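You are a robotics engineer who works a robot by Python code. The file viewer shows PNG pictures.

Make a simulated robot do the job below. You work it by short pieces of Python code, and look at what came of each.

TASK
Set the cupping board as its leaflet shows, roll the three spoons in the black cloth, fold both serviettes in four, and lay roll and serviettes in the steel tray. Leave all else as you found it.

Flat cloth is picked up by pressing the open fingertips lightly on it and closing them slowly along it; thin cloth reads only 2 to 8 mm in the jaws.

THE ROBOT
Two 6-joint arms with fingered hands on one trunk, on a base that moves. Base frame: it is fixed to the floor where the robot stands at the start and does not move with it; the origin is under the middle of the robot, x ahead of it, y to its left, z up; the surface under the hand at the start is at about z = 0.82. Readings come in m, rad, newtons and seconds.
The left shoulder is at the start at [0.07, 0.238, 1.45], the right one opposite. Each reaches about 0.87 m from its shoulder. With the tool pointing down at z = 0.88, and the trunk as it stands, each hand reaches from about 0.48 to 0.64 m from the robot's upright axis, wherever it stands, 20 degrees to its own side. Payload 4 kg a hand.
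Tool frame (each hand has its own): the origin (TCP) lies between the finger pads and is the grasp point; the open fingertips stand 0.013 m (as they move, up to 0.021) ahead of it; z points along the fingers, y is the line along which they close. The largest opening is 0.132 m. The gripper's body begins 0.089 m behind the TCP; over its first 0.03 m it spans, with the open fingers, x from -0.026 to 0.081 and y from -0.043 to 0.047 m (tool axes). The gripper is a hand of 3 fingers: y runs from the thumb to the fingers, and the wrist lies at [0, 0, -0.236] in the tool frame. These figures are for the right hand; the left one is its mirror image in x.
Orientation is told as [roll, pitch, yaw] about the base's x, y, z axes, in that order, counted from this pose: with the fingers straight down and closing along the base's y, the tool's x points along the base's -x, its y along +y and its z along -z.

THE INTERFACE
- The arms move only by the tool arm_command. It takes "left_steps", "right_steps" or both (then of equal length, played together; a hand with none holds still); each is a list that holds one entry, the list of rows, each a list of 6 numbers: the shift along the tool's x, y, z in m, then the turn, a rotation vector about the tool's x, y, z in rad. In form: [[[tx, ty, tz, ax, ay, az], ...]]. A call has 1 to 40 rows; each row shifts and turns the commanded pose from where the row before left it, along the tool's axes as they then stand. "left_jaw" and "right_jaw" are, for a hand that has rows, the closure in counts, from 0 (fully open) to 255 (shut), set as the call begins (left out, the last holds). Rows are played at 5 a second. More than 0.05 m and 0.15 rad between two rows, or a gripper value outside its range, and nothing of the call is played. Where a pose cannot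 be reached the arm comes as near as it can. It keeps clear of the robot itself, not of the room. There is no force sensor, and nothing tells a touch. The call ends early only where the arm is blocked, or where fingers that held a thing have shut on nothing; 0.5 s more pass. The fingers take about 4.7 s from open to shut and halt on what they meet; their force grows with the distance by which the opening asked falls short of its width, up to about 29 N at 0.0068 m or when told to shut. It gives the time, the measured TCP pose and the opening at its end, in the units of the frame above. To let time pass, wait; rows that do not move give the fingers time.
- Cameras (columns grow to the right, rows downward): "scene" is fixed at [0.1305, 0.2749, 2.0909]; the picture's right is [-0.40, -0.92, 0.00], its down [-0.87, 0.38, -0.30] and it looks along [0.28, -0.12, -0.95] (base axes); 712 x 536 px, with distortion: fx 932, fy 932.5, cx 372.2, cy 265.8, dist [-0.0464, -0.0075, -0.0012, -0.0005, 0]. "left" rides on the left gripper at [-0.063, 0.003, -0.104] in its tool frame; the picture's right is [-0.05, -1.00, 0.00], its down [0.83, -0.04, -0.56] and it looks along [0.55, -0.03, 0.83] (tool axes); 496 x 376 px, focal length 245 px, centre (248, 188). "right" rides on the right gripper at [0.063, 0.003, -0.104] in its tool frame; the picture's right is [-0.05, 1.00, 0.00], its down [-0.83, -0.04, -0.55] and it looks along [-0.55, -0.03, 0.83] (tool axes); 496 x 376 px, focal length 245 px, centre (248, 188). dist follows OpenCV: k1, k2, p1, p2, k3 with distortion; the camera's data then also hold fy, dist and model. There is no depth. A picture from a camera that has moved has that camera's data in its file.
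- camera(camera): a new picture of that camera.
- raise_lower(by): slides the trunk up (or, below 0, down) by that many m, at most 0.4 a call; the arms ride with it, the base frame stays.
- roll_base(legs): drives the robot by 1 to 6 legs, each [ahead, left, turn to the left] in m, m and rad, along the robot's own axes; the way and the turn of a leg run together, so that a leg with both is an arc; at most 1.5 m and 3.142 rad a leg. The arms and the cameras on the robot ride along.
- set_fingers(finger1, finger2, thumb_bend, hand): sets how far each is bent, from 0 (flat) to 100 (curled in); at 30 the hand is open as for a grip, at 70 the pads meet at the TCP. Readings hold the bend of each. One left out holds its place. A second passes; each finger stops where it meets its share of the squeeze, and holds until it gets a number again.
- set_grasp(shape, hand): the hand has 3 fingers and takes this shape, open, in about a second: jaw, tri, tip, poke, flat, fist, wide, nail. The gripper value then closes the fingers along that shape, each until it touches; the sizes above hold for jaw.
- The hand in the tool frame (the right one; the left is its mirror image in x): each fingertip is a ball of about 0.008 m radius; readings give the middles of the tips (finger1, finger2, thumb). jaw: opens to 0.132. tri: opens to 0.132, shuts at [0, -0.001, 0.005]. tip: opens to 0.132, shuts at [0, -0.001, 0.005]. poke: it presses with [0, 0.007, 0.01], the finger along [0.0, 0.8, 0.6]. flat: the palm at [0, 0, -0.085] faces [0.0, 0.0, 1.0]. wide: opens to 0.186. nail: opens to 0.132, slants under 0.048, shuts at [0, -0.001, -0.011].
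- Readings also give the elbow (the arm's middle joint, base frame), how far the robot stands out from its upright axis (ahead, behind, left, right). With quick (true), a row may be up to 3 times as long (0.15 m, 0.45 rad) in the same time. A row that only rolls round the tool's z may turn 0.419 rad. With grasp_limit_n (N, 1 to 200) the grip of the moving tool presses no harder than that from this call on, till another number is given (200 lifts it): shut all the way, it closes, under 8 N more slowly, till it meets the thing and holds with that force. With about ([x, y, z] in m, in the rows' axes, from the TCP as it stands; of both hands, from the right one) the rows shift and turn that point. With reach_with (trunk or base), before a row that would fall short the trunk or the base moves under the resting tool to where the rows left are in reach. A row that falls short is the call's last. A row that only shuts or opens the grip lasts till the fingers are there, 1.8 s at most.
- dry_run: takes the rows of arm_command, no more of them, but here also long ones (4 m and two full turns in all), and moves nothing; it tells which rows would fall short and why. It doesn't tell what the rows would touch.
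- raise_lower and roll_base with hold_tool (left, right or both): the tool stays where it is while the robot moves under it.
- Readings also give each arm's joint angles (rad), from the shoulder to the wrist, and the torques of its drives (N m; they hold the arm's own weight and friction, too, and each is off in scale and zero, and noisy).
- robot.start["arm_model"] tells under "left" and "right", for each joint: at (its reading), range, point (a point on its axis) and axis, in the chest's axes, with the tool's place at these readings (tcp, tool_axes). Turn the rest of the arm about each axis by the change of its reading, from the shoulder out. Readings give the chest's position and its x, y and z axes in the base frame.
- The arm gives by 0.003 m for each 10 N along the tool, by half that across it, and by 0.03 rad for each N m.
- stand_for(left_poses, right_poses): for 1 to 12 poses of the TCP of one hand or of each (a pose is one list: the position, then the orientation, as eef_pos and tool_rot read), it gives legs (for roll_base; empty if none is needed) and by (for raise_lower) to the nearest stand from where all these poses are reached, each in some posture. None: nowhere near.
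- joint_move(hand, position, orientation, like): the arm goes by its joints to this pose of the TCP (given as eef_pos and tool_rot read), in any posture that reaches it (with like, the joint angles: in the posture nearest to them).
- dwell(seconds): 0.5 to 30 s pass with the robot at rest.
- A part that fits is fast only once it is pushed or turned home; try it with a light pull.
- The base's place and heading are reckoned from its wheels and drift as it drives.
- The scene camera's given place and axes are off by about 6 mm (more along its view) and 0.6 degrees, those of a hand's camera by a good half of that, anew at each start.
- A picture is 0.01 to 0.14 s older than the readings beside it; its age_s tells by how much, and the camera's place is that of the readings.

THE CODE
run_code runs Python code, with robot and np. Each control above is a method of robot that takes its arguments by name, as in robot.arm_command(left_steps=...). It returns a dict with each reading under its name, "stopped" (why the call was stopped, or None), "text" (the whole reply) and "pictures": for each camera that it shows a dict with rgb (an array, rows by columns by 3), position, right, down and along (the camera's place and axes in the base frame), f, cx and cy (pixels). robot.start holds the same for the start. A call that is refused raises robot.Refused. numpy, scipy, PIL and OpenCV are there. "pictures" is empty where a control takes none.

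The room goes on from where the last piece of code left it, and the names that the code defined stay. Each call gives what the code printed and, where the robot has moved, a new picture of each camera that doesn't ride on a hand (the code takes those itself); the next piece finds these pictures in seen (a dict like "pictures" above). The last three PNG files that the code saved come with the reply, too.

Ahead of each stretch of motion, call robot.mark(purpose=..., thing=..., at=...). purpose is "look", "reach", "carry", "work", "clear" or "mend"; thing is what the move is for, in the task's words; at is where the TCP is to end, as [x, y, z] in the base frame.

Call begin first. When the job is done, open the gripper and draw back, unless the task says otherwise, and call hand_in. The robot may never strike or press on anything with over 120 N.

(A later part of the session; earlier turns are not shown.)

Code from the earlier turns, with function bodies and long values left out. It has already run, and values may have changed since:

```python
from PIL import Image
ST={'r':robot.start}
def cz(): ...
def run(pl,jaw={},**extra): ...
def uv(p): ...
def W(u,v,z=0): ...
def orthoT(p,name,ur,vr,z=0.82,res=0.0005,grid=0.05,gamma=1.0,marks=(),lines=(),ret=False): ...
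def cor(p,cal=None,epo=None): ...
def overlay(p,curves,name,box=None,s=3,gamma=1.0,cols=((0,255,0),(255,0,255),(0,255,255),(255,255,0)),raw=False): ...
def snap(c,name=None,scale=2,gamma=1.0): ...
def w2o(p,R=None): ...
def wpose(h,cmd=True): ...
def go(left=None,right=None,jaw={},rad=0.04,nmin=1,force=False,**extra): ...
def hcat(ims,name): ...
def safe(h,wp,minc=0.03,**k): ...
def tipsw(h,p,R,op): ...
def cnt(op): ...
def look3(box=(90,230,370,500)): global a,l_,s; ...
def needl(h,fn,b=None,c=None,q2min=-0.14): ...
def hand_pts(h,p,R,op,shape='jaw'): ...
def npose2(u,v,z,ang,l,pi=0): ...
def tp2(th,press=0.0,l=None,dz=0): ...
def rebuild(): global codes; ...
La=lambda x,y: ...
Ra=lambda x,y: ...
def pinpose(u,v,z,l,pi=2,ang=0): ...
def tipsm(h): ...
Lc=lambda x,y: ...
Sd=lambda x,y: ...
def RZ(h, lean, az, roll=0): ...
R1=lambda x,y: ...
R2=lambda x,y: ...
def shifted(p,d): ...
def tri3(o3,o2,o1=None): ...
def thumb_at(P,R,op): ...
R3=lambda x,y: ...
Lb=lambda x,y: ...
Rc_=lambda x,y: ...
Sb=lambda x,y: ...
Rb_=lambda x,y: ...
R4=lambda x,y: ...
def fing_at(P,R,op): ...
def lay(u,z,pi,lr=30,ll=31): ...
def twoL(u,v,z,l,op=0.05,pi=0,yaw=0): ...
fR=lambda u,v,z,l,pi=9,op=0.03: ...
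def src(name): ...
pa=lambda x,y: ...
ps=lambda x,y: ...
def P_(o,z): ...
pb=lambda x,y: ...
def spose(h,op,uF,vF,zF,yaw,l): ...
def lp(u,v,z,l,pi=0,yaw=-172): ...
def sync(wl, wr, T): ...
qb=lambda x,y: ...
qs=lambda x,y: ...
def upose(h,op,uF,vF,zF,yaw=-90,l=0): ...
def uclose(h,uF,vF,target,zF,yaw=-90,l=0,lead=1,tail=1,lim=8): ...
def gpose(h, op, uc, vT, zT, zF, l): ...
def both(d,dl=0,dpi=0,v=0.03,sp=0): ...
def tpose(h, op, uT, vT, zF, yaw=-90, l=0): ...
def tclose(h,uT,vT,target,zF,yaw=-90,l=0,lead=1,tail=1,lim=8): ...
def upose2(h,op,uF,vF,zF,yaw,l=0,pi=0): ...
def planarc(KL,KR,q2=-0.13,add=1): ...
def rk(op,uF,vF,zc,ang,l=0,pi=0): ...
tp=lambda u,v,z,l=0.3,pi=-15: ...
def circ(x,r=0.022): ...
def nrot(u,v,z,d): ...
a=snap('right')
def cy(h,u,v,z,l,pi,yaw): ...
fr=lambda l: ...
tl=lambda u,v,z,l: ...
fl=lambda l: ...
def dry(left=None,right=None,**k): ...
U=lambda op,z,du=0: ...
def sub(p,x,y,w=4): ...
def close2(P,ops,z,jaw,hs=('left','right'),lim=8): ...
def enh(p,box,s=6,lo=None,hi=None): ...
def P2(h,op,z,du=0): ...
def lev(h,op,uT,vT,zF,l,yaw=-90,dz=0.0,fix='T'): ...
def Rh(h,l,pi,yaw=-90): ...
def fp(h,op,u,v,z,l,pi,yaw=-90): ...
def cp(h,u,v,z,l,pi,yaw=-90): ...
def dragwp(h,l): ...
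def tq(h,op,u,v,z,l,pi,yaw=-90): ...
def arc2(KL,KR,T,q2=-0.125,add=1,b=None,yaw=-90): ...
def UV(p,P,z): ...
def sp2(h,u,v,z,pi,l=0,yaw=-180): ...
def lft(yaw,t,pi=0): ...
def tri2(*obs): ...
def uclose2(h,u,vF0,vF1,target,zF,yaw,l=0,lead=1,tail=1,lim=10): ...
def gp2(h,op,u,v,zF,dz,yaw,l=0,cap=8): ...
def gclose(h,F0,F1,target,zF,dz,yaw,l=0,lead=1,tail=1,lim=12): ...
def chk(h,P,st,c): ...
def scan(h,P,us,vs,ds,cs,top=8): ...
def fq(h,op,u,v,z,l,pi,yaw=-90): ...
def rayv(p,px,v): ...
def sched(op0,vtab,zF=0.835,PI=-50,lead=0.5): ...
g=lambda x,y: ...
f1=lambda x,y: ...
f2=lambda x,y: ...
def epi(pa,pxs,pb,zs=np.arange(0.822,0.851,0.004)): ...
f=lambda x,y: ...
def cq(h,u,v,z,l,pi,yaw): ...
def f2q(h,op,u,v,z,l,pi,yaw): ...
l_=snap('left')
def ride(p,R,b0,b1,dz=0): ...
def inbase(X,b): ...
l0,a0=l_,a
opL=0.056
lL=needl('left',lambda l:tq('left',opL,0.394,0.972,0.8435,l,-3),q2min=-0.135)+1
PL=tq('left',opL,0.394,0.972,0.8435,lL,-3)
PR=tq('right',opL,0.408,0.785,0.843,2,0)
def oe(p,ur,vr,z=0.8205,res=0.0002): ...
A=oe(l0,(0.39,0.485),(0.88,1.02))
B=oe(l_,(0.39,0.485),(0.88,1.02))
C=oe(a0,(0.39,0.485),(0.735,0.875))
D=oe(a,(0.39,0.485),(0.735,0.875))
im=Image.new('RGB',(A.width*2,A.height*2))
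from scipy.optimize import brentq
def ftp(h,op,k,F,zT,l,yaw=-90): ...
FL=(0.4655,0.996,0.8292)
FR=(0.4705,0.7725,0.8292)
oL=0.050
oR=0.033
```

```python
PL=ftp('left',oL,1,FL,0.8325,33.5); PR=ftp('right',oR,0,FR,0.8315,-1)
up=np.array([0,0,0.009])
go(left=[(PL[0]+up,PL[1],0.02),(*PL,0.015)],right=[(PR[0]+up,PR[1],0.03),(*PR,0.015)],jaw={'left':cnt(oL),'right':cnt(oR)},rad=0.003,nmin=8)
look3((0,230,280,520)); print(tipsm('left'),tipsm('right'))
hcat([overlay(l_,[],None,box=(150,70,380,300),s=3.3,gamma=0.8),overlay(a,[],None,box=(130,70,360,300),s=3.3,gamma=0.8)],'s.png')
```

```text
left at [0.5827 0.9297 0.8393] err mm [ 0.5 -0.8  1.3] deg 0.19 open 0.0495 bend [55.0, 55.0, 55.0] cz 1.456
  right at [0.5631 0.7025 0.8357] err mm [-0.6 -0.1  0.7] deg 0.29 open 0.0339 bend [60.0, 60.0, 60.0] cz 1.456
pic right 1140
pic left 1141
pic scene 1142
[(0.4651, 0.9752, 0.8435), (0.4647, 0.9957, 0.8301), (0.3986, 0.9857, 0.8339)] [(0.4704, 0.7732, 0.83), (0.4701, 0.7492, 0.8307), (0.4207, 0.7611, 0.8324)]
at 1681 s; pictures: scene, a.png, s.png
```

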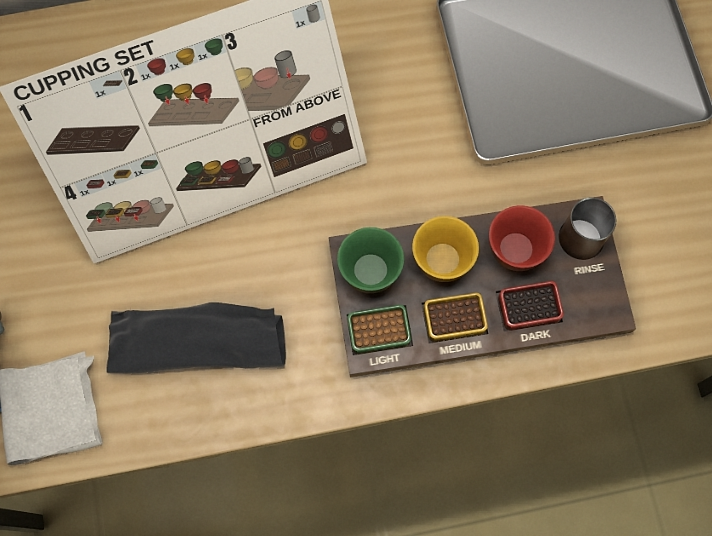

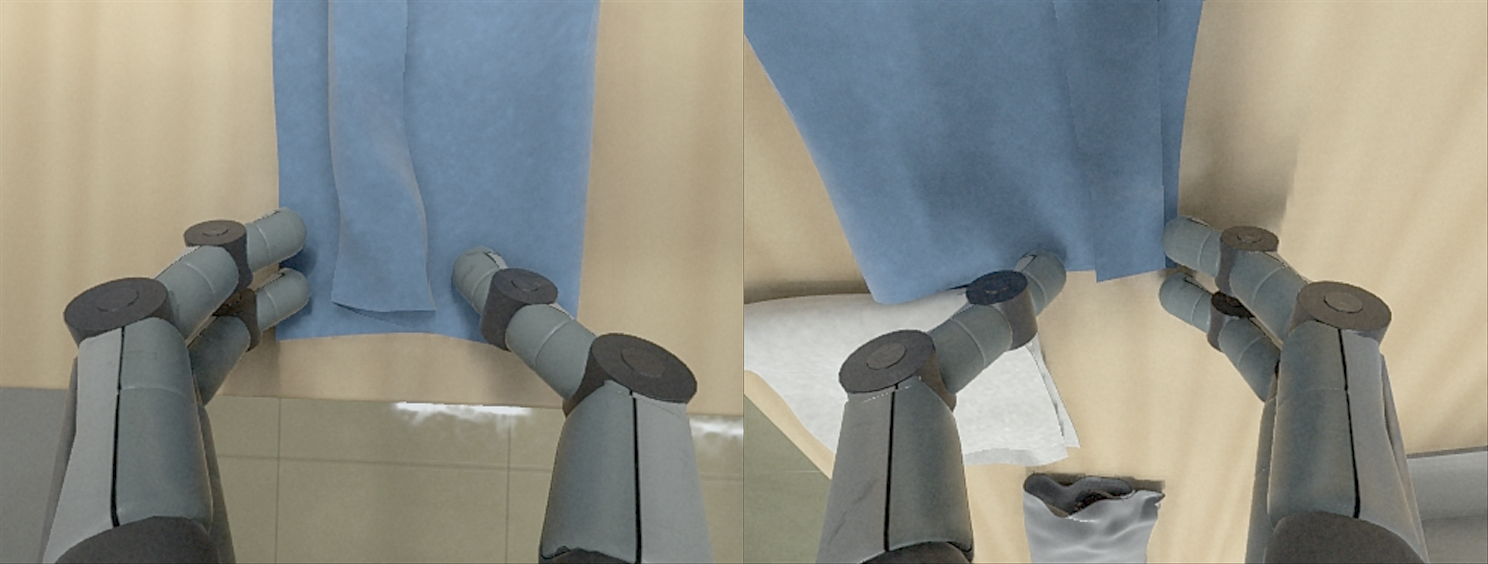

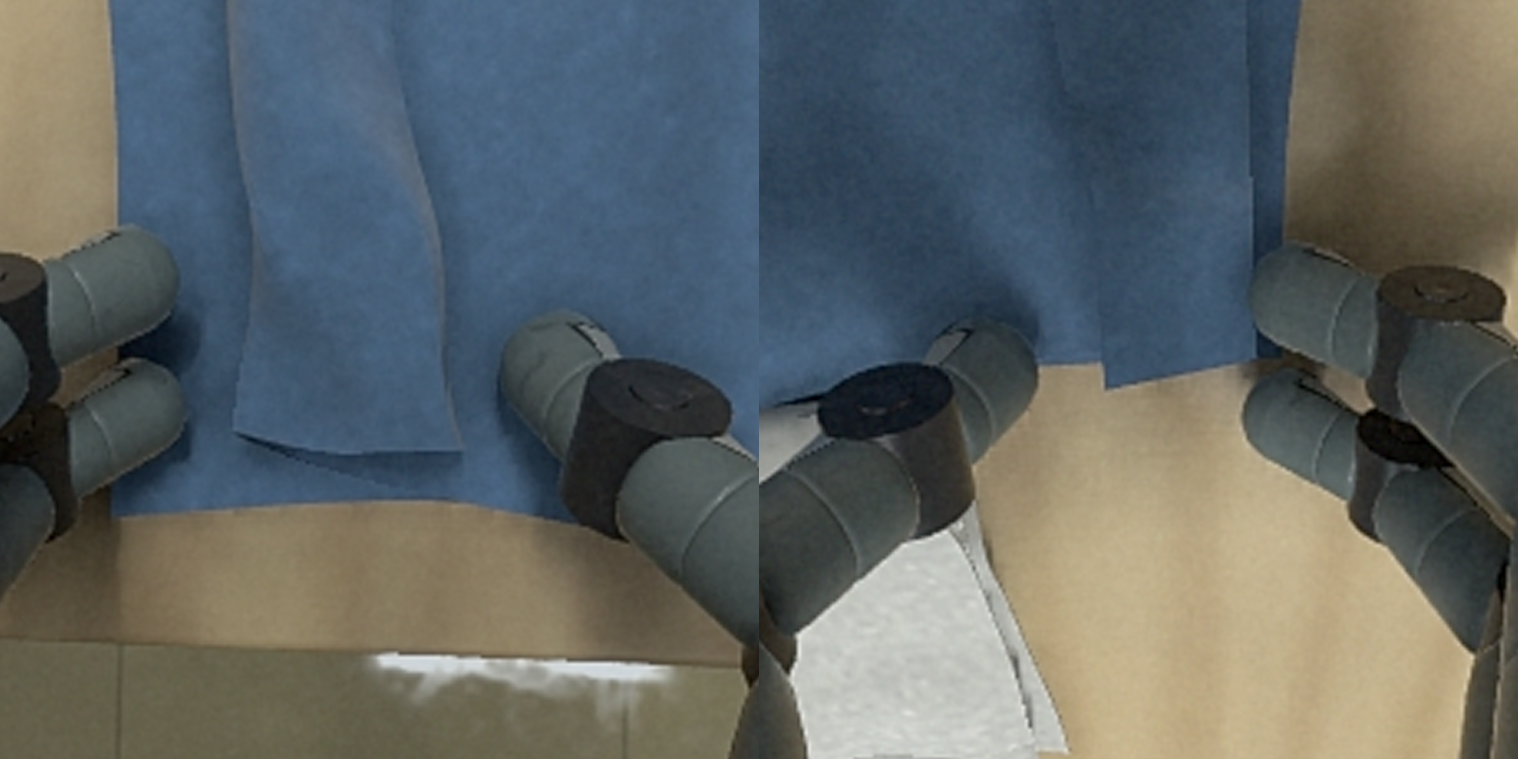

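```python
def rake(tg,lead=1,tail=1,lim=8):
    # tg: {hand:(op,k,F,zT0,zT1,l)}
    n=max(int(np.ceil(abs(ST['r'][h+'_opening']-t[0])/0.0056)) for h,t in tg.items()); pl={}
    for h,(op,k,F,z0,z1,l) in tg.items():
        o0=ST['r'][h+'_opening']; m=max(1,int(np.ceil(abs(o0-op)/0.0056)))
        pl[h]=[w2o(*ftp(h,max(op,o0-0.0056*(i+lead)),k,F,z0+(z1-z0)*min(1,i/m),l)) for i in range(1,n+tail+1)]
    return run(pl,{h:(cnt(t[0]) if t[0]>0 else 255) for h,t in tg.items()},grasp_limit_n=lim)
FL=(0.4655,0.996,0.8296); FR=(0.4705,0.7725,0.8295)
rake({'left':(0.033,1,FL,0.8312,0.8312,33.5),'right':(0.018,0,FR,0.8310,0.8310,-1)})
look3((0,230,280,520)); print(tipsm('left'),tipsm('right'))
hcat([overlay(l_,[],None,box=(150,70,380,300),s=3.3,gamma=0.8),overlay(a,[],None,box=(130,70,360,300),s=3.3,gamma=0.8)],'s.png')
```

```text
left at [0.5902 0.9288 0.8381] err mm [ 0.1 -0.5  0.5] deg 0.13 open 0.0317 bend [62.0, 62.0, 61.0] cz 1.4559
  right at [0.5708 0.7019 0.8354] err mm [-0.2  0.4  0.5] deg 0.38 open 0.0176 bend [67.0, 68.0, 66.0] cz 1.4559
pic right 1143
pic left 1144
pic scene 1145
[(0.461, 0.9767, 0.8428), (0.4637, 0.9956, 0.831), (0.4182, 0.9872, 0.8335)] [(0.4676, 0.7729, 0.8312), (0.4653, 0.7493, 0.8325), (0.4435, 0.7608, 0.8352)]
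at 1683 s; pictures: scene, a.png, s.png
```

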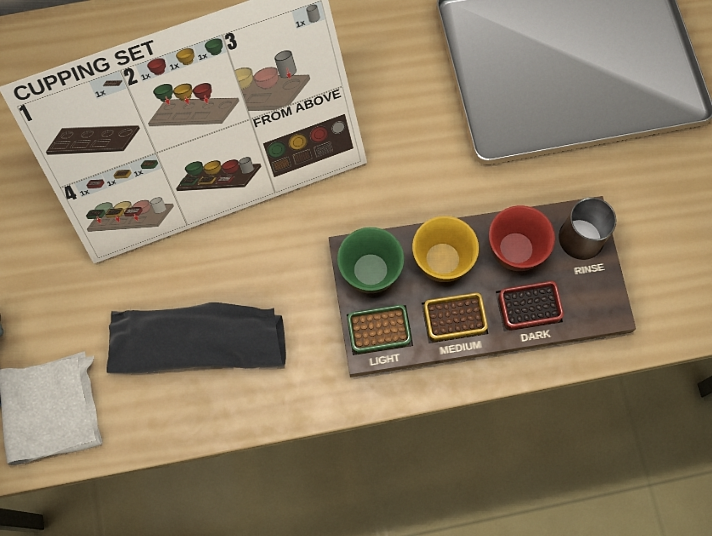

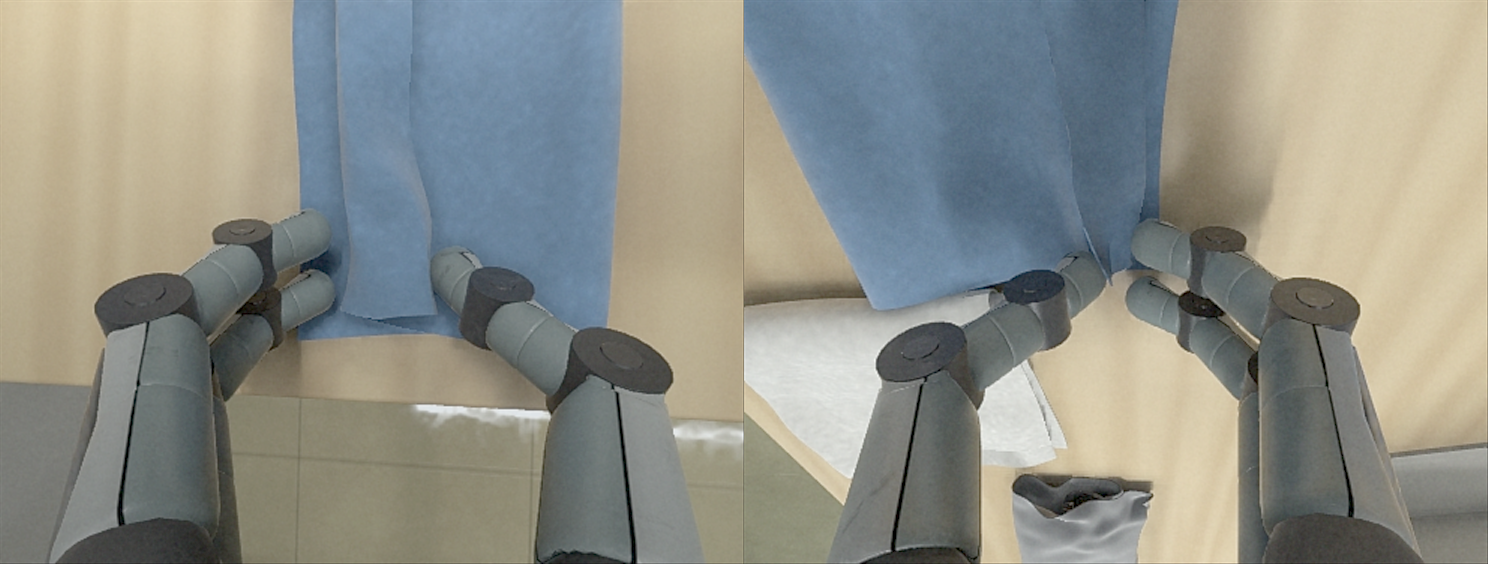

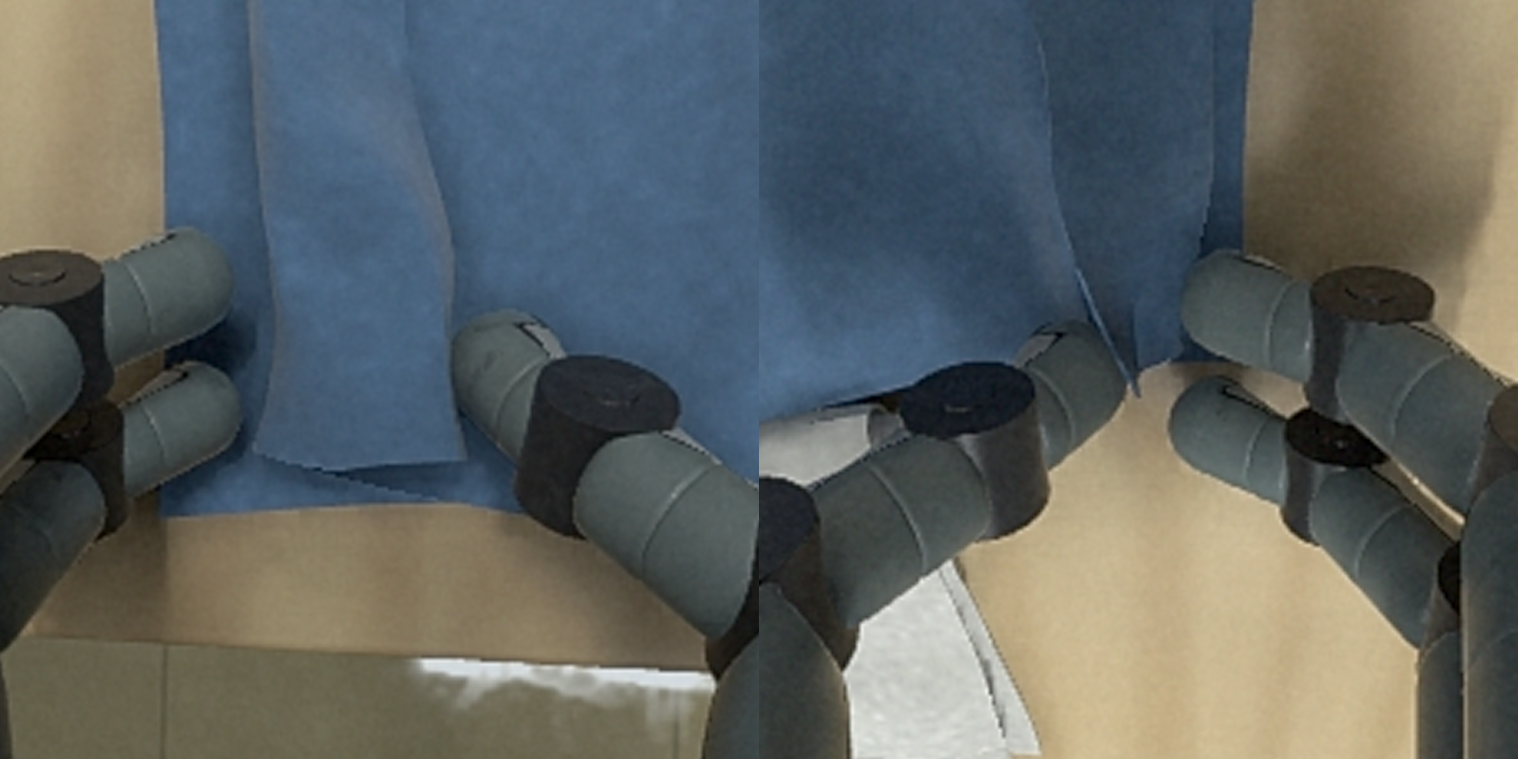

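```python
pl={'left':[w2o(*ftp('left',o,1,FL,z,33.5)) for o,z in ((0.029,0.834),(0.026,0.838),(0.024,0.842),(0.024,0.845))]}
run(pl,{'left':cnt(0.024)})
look3((0,230,280,520)); print(tipsm('left'),tipsm('right'))
hcat([overlay(l_,[],None,box=(200,110,330,240),s=5.8,gamma=0.8),overlay(a,[],None,box=(180,110,310,240),s=5.8,gamma=0.7)],'s.png')
```

```text
left at [0.5995 0.9275 0.8436] err mm [ 1.3 -0.7 -0.6] deg 0.27 open 0.0198 bend [65.0, 65.0, 64.0] cz 1.4559
pic right 1146
pic left 1147
pic scene 1148
[(0.466, 0.9751, 0.8435), (0.4629, 0.996, 0.8296), (0.4313, 0.9862, 0.8448)] [(0.4692, 0.7725, 0.8299), (0.4682, 0.7491, 0.8305), (0.4389, 0.7615, 0.8321)]
at 1685 s; pictures: scene, a.png, s.png
```

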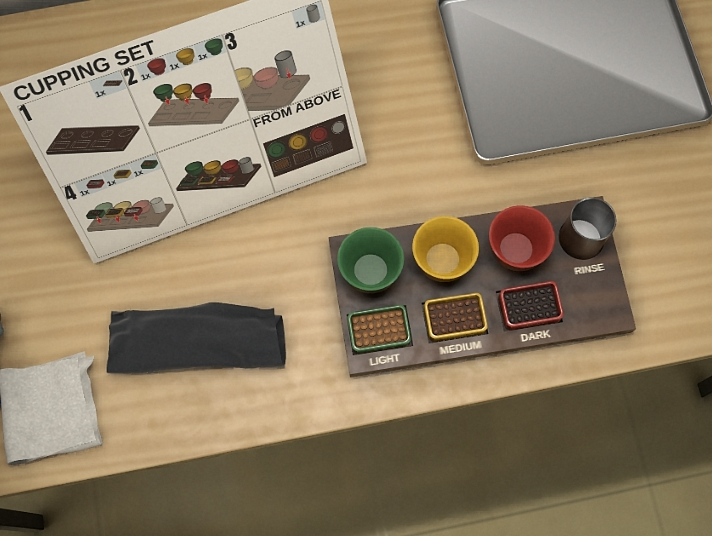

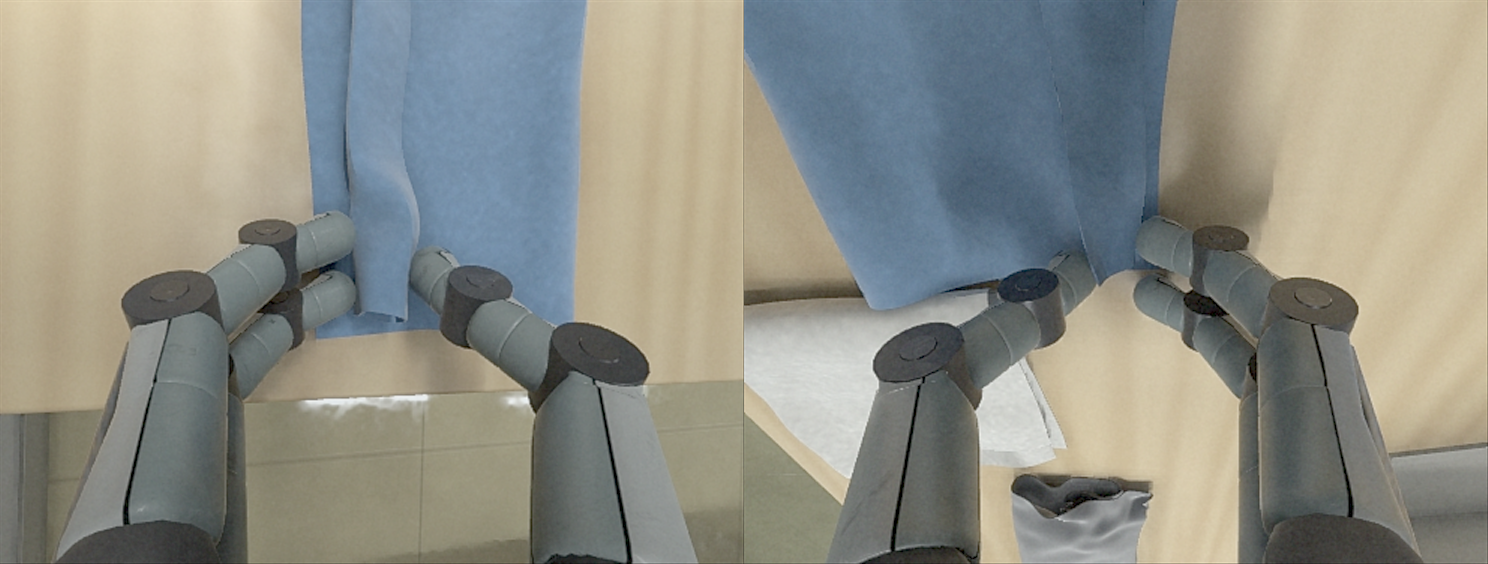

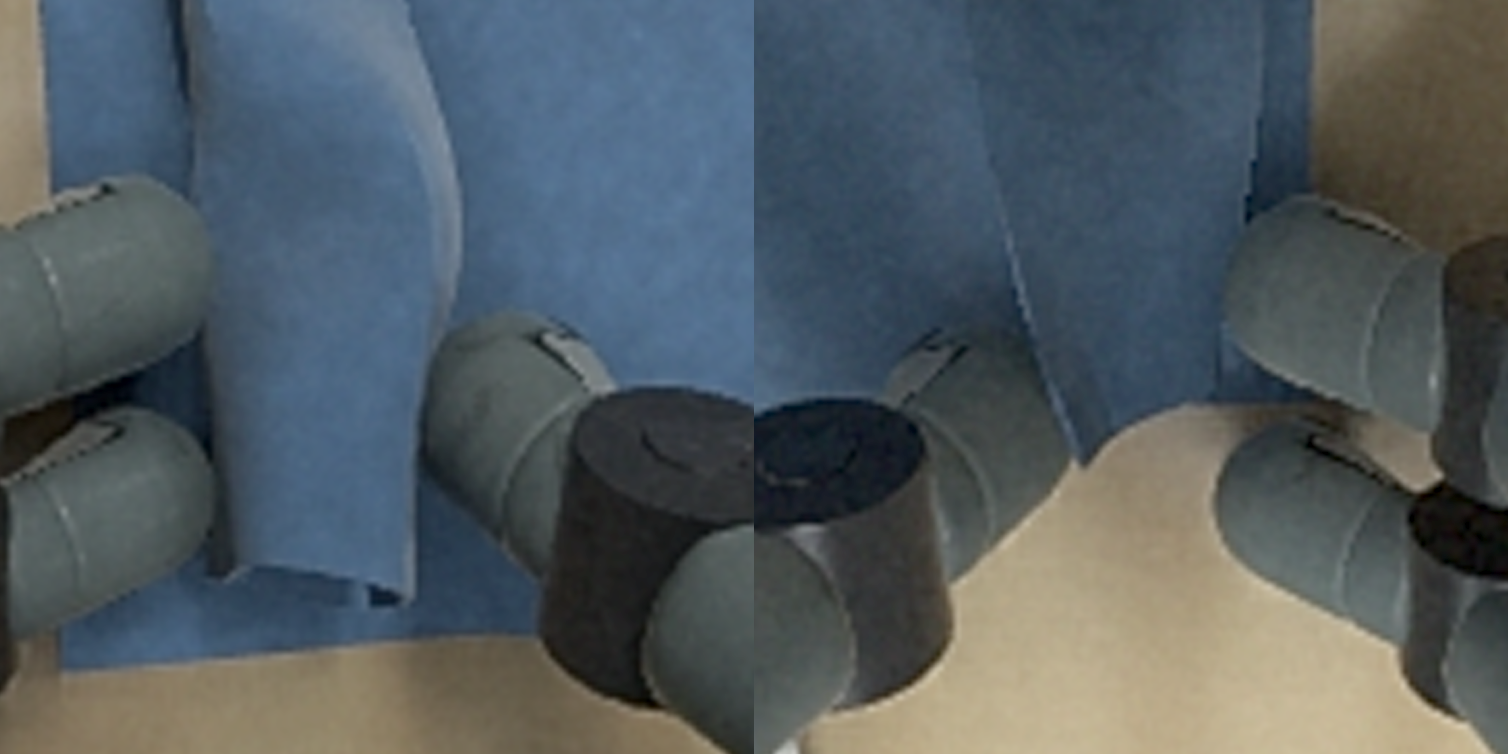

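```python
n=7
pl={'left':[w2o(*ftp('left',min(0.05,0.02+0.0056*i),1,FL,0.845,33.5)) for i in range(1,n+1)],
    'right':[w2o(*ftp('right',o,0,(uF,0.7725,zF),zT,-1)) for o,uF,zF,zT in ((0.012,0.4705,0.8298,0.8312),(0.007,0.4705,0.8305,0.8318),(0.003,0.4705,0.833,0.834),(0.0,0.4705,0.836,0.837),(0.0,0.4705,0.837,0.838),(0.0,0.4705,0.837,0.838),(0.0,0.4705,0.837,0.838))]}
run(pl,{'left':cnt(0.05),'right':255},grasp_limit_n=7)
look3((0,230,280,520)); print(tipsm('left'),tipsm('right'))
hcat([overlay(l_,[],None,box=(170,90,350,270),s=4.2,gamma=0.8),overlay(a,[],None,box=(160,70,340,250),s=4.2,gamma=0.7)],'s.png')
```

```text
left at [0.5859 0.9304 0.8459] err mm [1.6 0.2 1.6] deg 0.38 open 0.051 bend [55.0, 53.0, 55.0] cz 1.456
  right at [0.5793 0.7012 0.8421] err mm [-0.5  0.9 -0.1] deg 0.18 open 0.0022 bend [71.0, 71.0, 72.0] cz 1.456
pic right 1149
pic left 1150
pic scene 1151
[(0.4691, 0.9765, 0.8447), (0.4704, 0.9958, 0.83), (0.4019, 0.9867, 0.8463)] [(0.4688, 0.7733, 0.8385), (0.4672, 0.7483, 0.8382), (0.4581, 0.7618, 0.8403)]
at 1687 s; pictures: scene, a.png, s.png
```

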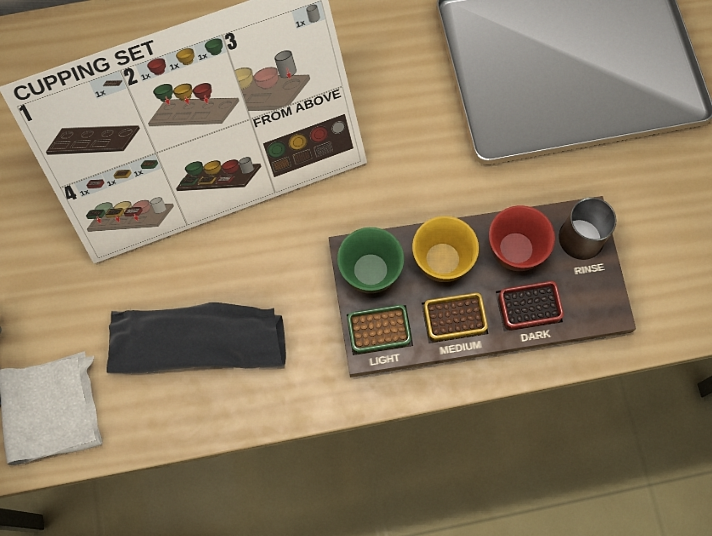

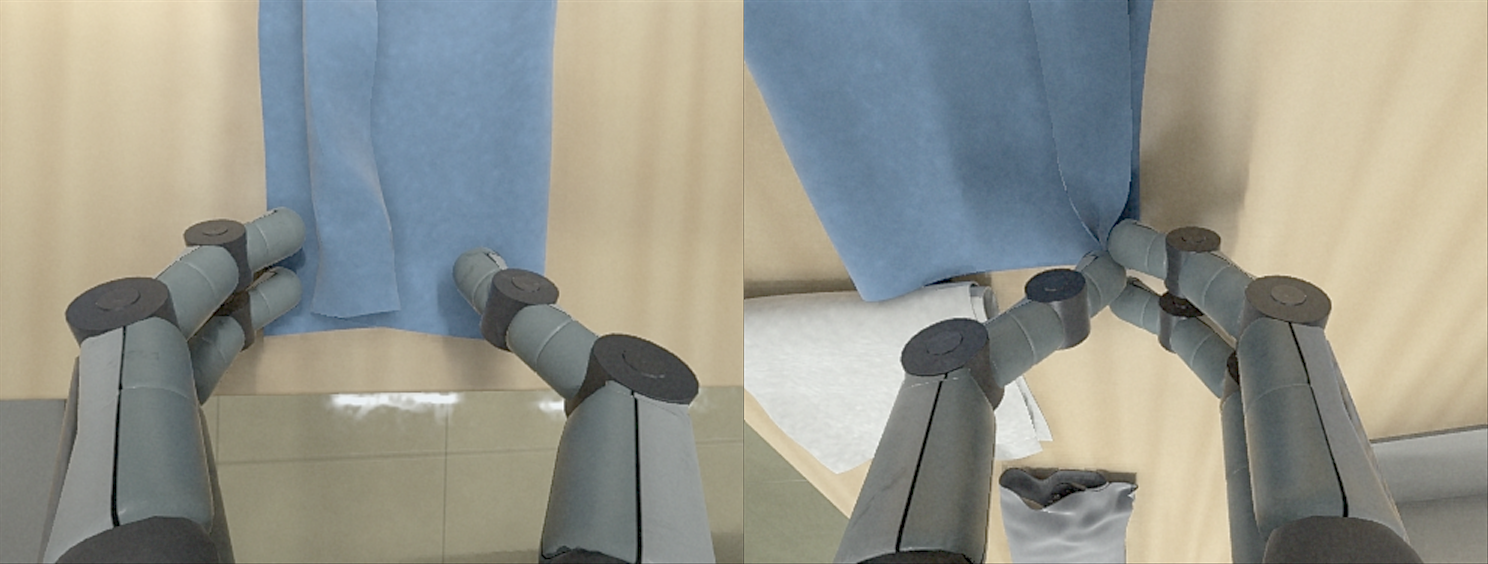

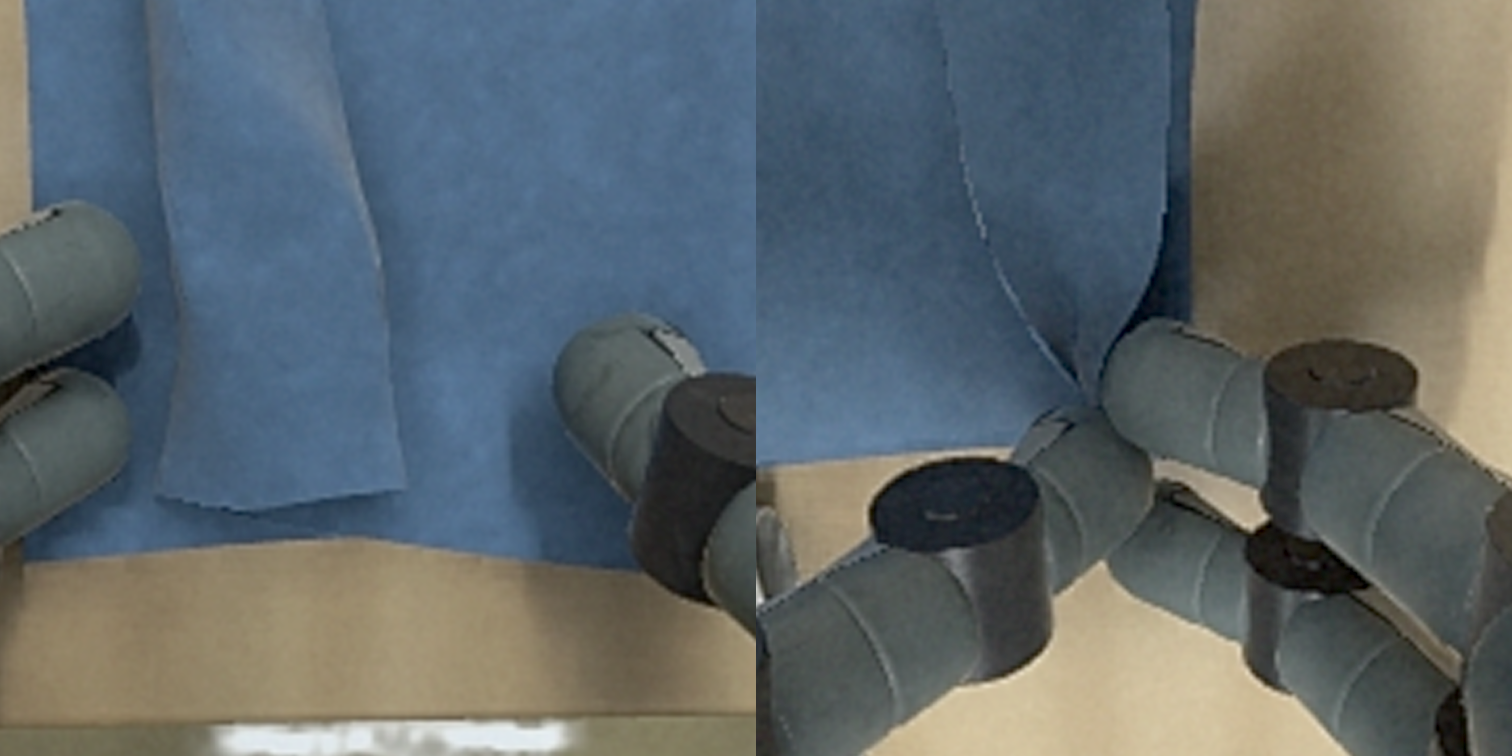

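```python
wr=[(*cp('right',0.461,0.766,0.858,0,8),0.025),(*cp('right',0.455,0.772,0.882,1,12),0.03)]
safe('right',wr,0.03,op=0,rad=0.01); go(right=wr,rad=0.01)
look3((0,230,280,520)); print(tipsm('left'),tipsm('right'))
hcat([orthoT(cor(l_),None,(0.30,0.52),(0.80,1.06),z=0.8205,res=0.0004,grid=0.02,gamma=0.9),orthoT(cor(a),None,(0.30,0.52),(0.68,0.94),z=0.8205,res=0.0004,grid=0.02,gamma=0.9)],'s.png')
```

```text
right rows 9 margin 0.07 leaflet (0.135, 'f1', [0.462, 0.762])
STOPPED stopped in row 9 (right hand): the held thing left the tool; the commanded pose is now the measured one
  right at [0.5747 0.7127 0.8859] err mm [-0.2  0.2 -0. ] deg 0.32 open 0.0 bend [71.0, 71.0, 70.0] cz 1.4559
pic right 1152
pic left 1153
pic scene 1154
[(0.4683, 0.9759, 0.844), (0.4647, 0.9958, 0.8313), (0.4011, 0.986, 0.846)] [(0.4605, 0.7848, 0.8795), (0.4601, 0.7603, 0.8796), (0.45, 0.7719, 0.8845)]
at 1691 s; pictures: scene, a.png, s.png
```

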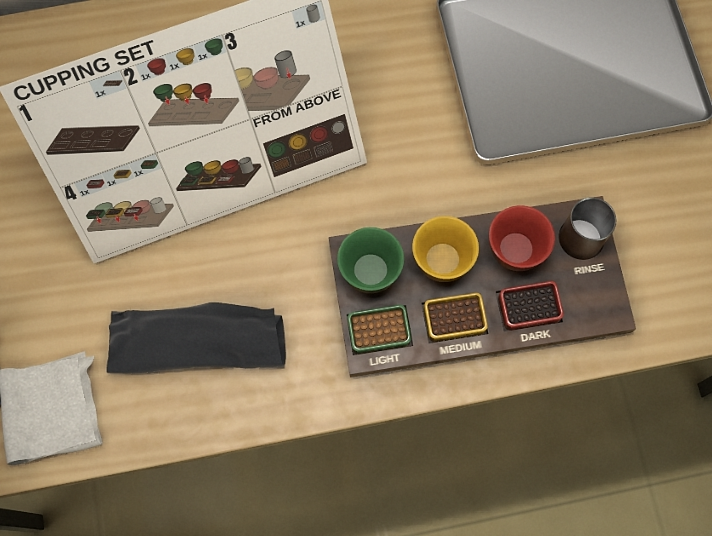

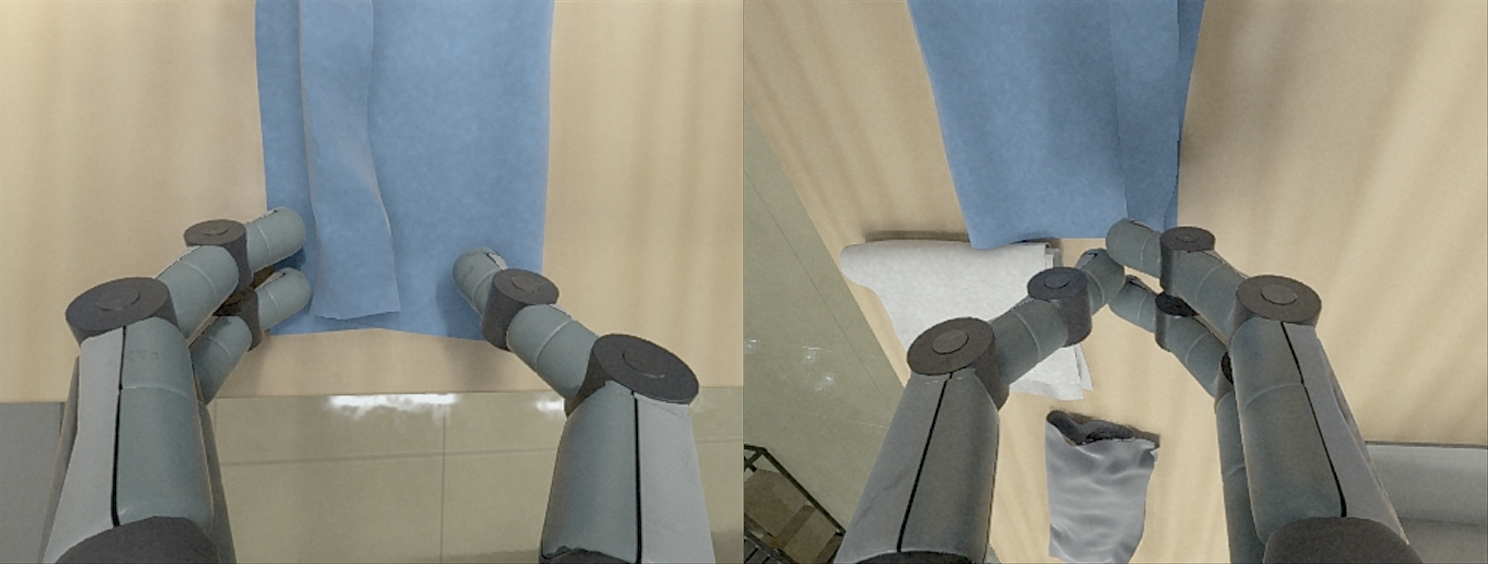

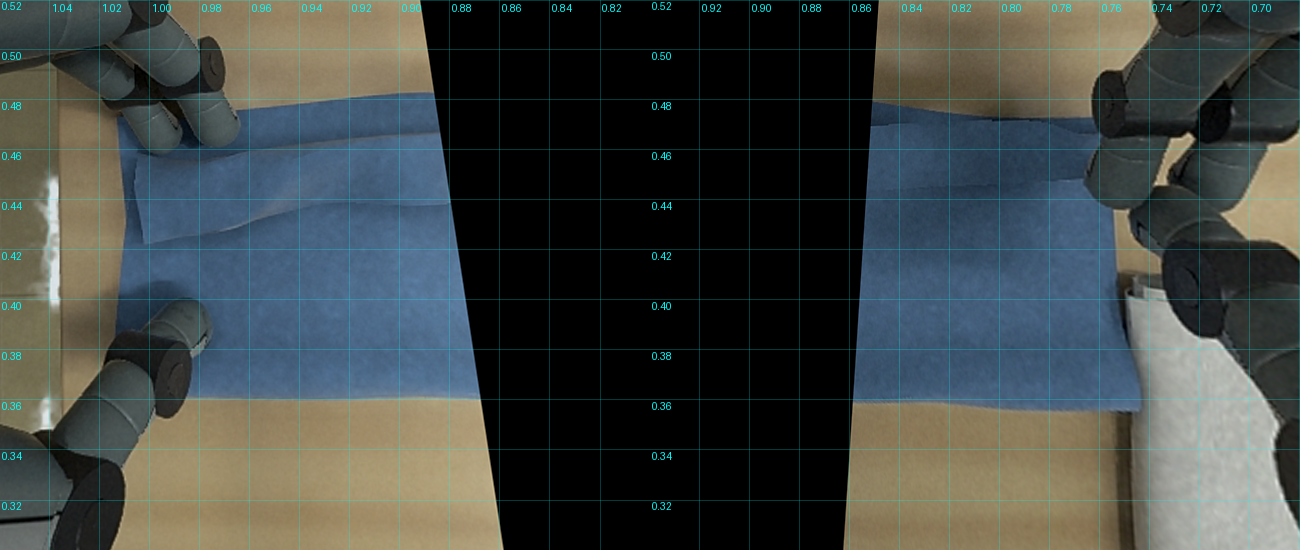

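```python
FL=(0.4705,0.966,0.8293); FR=(0.4755,0.846,0.8293); oL=0.038; oR=0.030
lL=max(needl('left',lambda l:ftp('left',o,1,F,0.8296,l),q2min=-0.135) for o,F in ((oL,FL),(oL+0.02,FL),(0.03,(0.42,0.966,0.8293))))+1
lR=max(needl('right',lambda l:ftp('right',o,1,F,0.8296,l),q2min=-0.135) for o,F in ((oR,FR),(oR+0.02,FR),(0.03,(0.43,0.846,0.8293))))+1
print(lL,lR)
PL=ftp('left',oL,1,FL,0.8296,lL); PR=ftp('right',oR,1,FR,0.8296,lR)
for h,P,o in (('left',PL,oL),('right',PR,oR)): print([(uv(t).round(4).tolist(),round(float(t[2]),4)) for t in tipsw(h,*P,o)],hand_pts(h,*P,o)[:,2].min())
A=hand_pts('left',*PL,oL); B=hand_pts('right',*PR,oR); print('hands apart',np.linalg.norm(A[:,None]-B[None],axis=2).min())
src('hand_pts')
up=np.array([0,0,0.018])
p,R=wpose('left')
wl=[(p+np.array([0,0,0.014]),R,0.03),(PL[0]+up,PL[1],0.04)]; wr=[(PR[0]+up+np.array([0,0,0.004]),PR[1],0.07)]
safe('left',wl,0.03,op=oL,rad=0.005); safe('right',wr,0.03,op=oR,rad=0.005)
go(left=wl,right=wr,jaw={'left':cnt(oL),'right':cnt(oR)},rad=0.005,nmin=7)
look3((0,230,280,520)); print(tipsm('left'),tipsm('right'))
hcat([orthoT(cor(l_),None,(0.33,0.51),(0.84,1.04),z=0.823,res=0.0003,grid=0.01,gamma=0.8),orthoT(cor(a),None,(0.33,0.51),(0.73,0.93),z=0.823,res=0.0003,grid=0.01,gamma=0.7)],'s.png')
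```

```text
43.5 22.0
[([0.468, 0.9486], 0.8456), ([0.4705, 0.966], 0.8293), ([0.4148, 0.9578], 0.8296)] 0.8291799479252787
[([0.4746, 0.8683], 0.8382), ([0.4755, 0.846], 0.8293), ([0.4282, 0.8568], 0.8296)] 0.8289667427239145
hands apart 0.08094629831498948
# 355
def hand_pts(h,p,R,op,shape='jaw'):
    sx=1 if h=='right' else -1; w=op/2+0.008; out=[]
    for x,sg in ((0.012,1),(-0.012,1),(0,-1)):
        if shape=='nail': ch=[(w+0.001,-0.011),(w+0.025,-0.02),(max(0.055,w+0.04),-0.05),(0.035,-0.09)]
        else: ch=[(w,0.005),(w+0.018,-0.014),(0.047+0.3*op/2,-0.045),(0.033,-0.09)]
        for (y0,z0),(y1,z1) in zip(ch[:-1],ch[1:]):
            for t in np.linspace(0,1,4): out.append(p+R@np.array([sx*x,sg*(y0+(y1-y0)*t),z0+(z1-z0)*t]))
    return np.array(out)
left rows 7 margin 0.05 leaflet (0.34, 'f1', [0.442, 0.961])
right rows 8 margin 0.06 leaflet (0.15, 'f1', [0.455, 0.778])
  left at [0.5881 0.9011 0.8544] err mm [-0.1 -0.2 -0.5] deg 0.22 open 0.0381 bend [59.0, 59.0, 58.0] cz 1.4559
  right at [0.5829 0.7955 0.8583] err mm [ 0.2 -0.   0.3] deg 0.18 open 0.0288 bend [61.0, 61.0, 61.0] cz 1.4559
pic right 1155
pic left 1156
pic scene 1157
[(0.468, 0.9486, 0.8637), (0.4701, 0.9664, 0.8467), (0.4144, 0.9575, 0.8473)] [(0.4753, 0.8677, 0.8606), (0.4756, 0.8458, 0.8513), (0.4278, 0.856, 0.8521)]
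at 1693 s; pictures: scene, a.png, s.png
```

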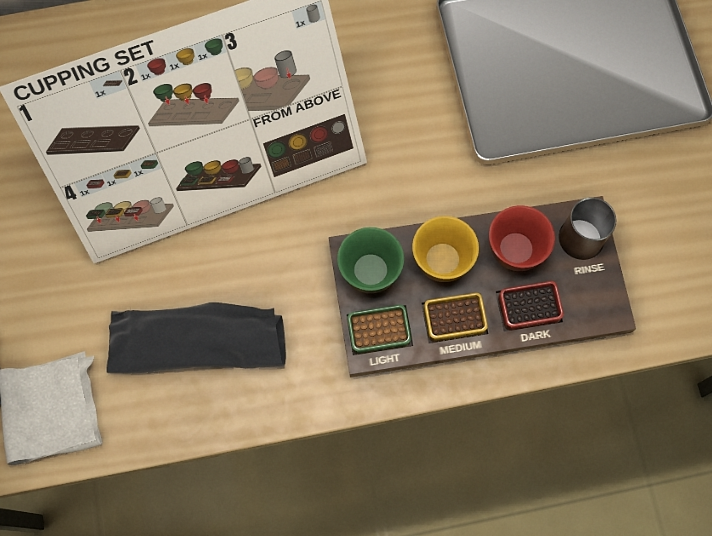

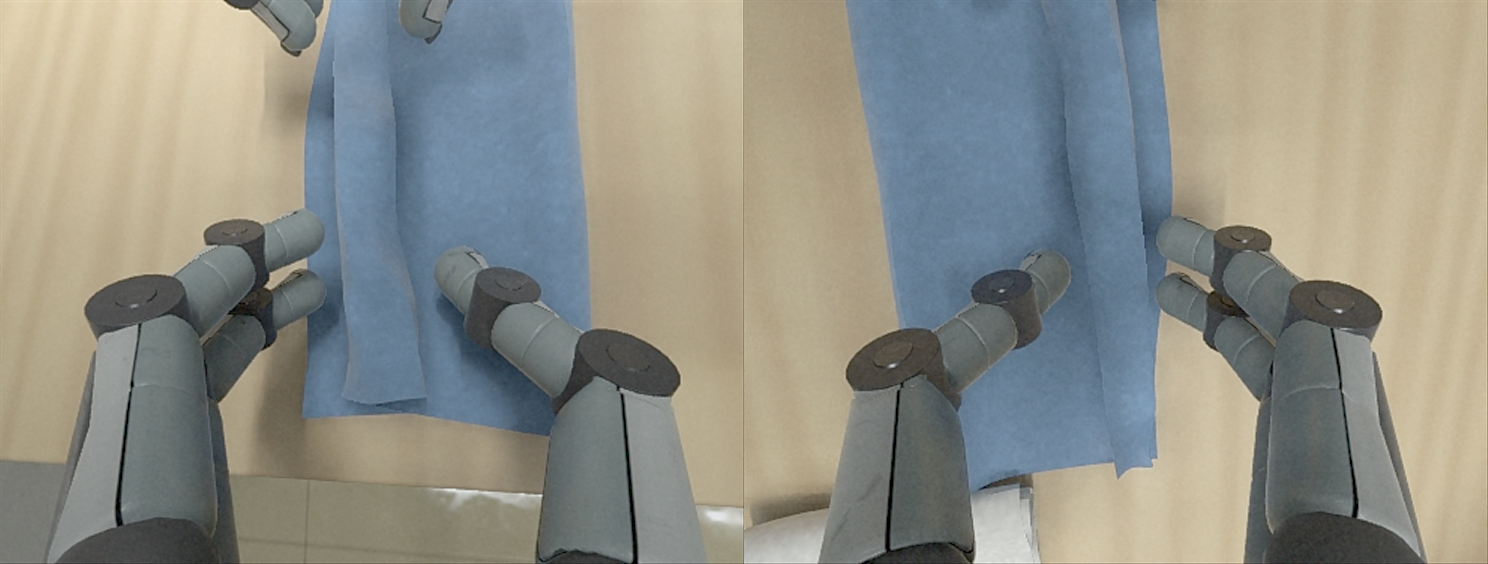

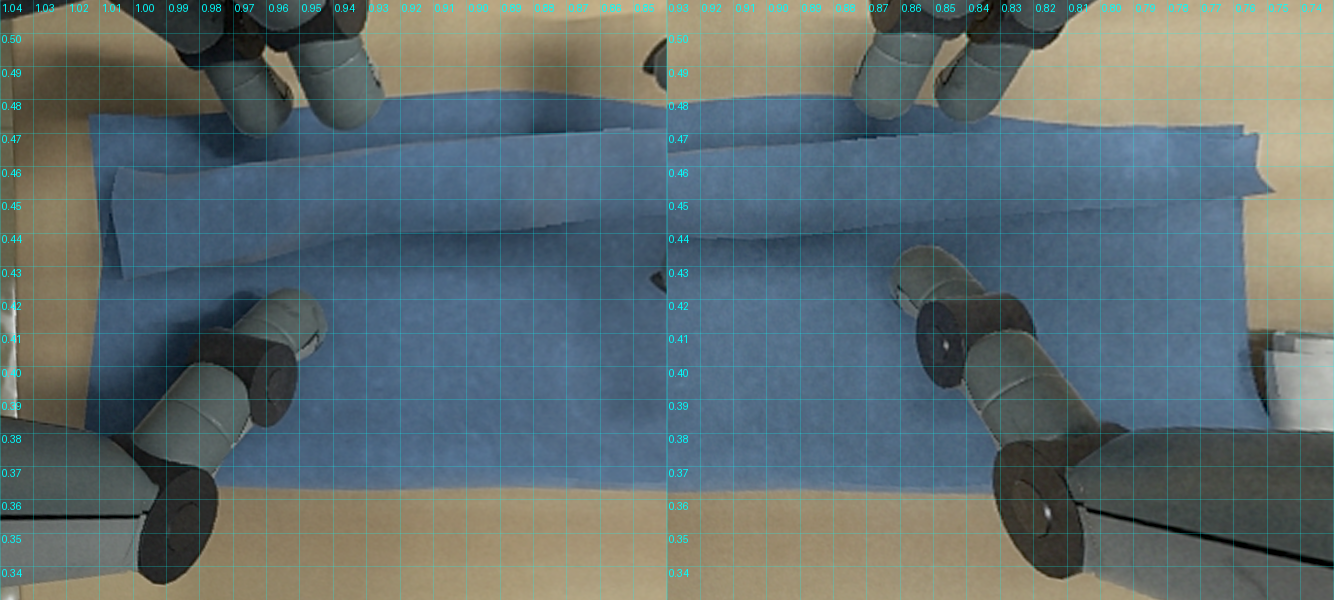

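```python
FL=(0.4715,0.966,0.8291); FR=(0.4770,0.851,0.8291); lR=23.5
oL=ST['r']['left_opening']; oR=ST['r']['right_opening']
PL=ftp('left',oL,1,FL,0.8298,lL); PR=ftp('right',oR,1,FR,0.8298,lR); up=np.array([0,0,0.008])
go(left=[(PL[0]+up,PL[1],0.03),(*PL,0.015)],right=[(PR[0]+up,PR[1],0.04),(*PR,0.015)],rad=0.002)
l1=snap('left'); a1=snap('right'); print(tipsm('left'),tipsm('right'))
n=5
pl={'left':[w2o(*ftp('left',min(oL+0.02,oL+0.0056*(i+1)),1,FL,0.8298,lL)) for i in range(1,n+1)],
    'right':[w2o(*ftp('right',min(oR+0.024,oR+0.0056*(i+1)),1,FR,0.8298,lR)) for i in range(1,n+1)]}
run(pl,{'left':cnt(oL+0.021),'right':cnt(oR+0.025)},grasp_limit_n=20)
look3((0,230,280,520)); print(tipsm('left'),tipsm('right'))
hcat([orthoT(cor(l_),None,(0.33,0.51),(0.84,1.04),z=0.823,res=0.0003,grid=0.01,gamma=0.8),orthoT(cor(a),None,(0.33,0.51),(0.73,0.93),z=0.823,res=0.0003,grid=0.01,gamma=0.7)],'s.png')
```

```text
left at [0.5884 0.9008 0.8385] err mm [-0.8 -0.4  1.6] deg 0.33 open 0.0381 bend [59.0, 59.0, 58.0] cz 1.4561
  right at [0.5852 0.8004 0.8381] err mm [-0.2  0.5  2. ] deg 0.26 open 0.0293 bend [61.0, 61.0, 61.0] cz 1.4561
pic left 1158
pic right 1159
[(0.4684, 0.9484, 0.8478), (0.4704, 0.9662, 0.8308), (0.4162, 0.9572, 0.8315)] [(0.4768, 0.8728, 0.8408), (0.4772, 0.8511, 0.8309), (0.4294, 0.8613, 0.8319)]
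  left at [0.5807 0.9022 0.838 ] err mm [ 1.1 -0.3  1.1] deg 0.19 open 0.0427 bend [60.0, 60.0, 57.0] cz 1.4559
  right at [0.5744 0.8014 0.8371] err mm [ 0.6 -0.2  1. ] deg 0.27 open 0.0436 bend [57.0, 58.0, 56.0] cz 1.4559
pic right 1160
pic left 1161
pic scene 1162
[(0.4587, 0.9499, 0.847), (0.4617, 0.9667, 0.8306), (0.4085, 0.9587, 0.8333)] [(0.4718, 0.8729, 0.8394), (0.47, 0.8516, 0.8297), (0.4122, 0.8618, 0.8316)]
at 1696 s; pictures: scene, a.png, s.png
```

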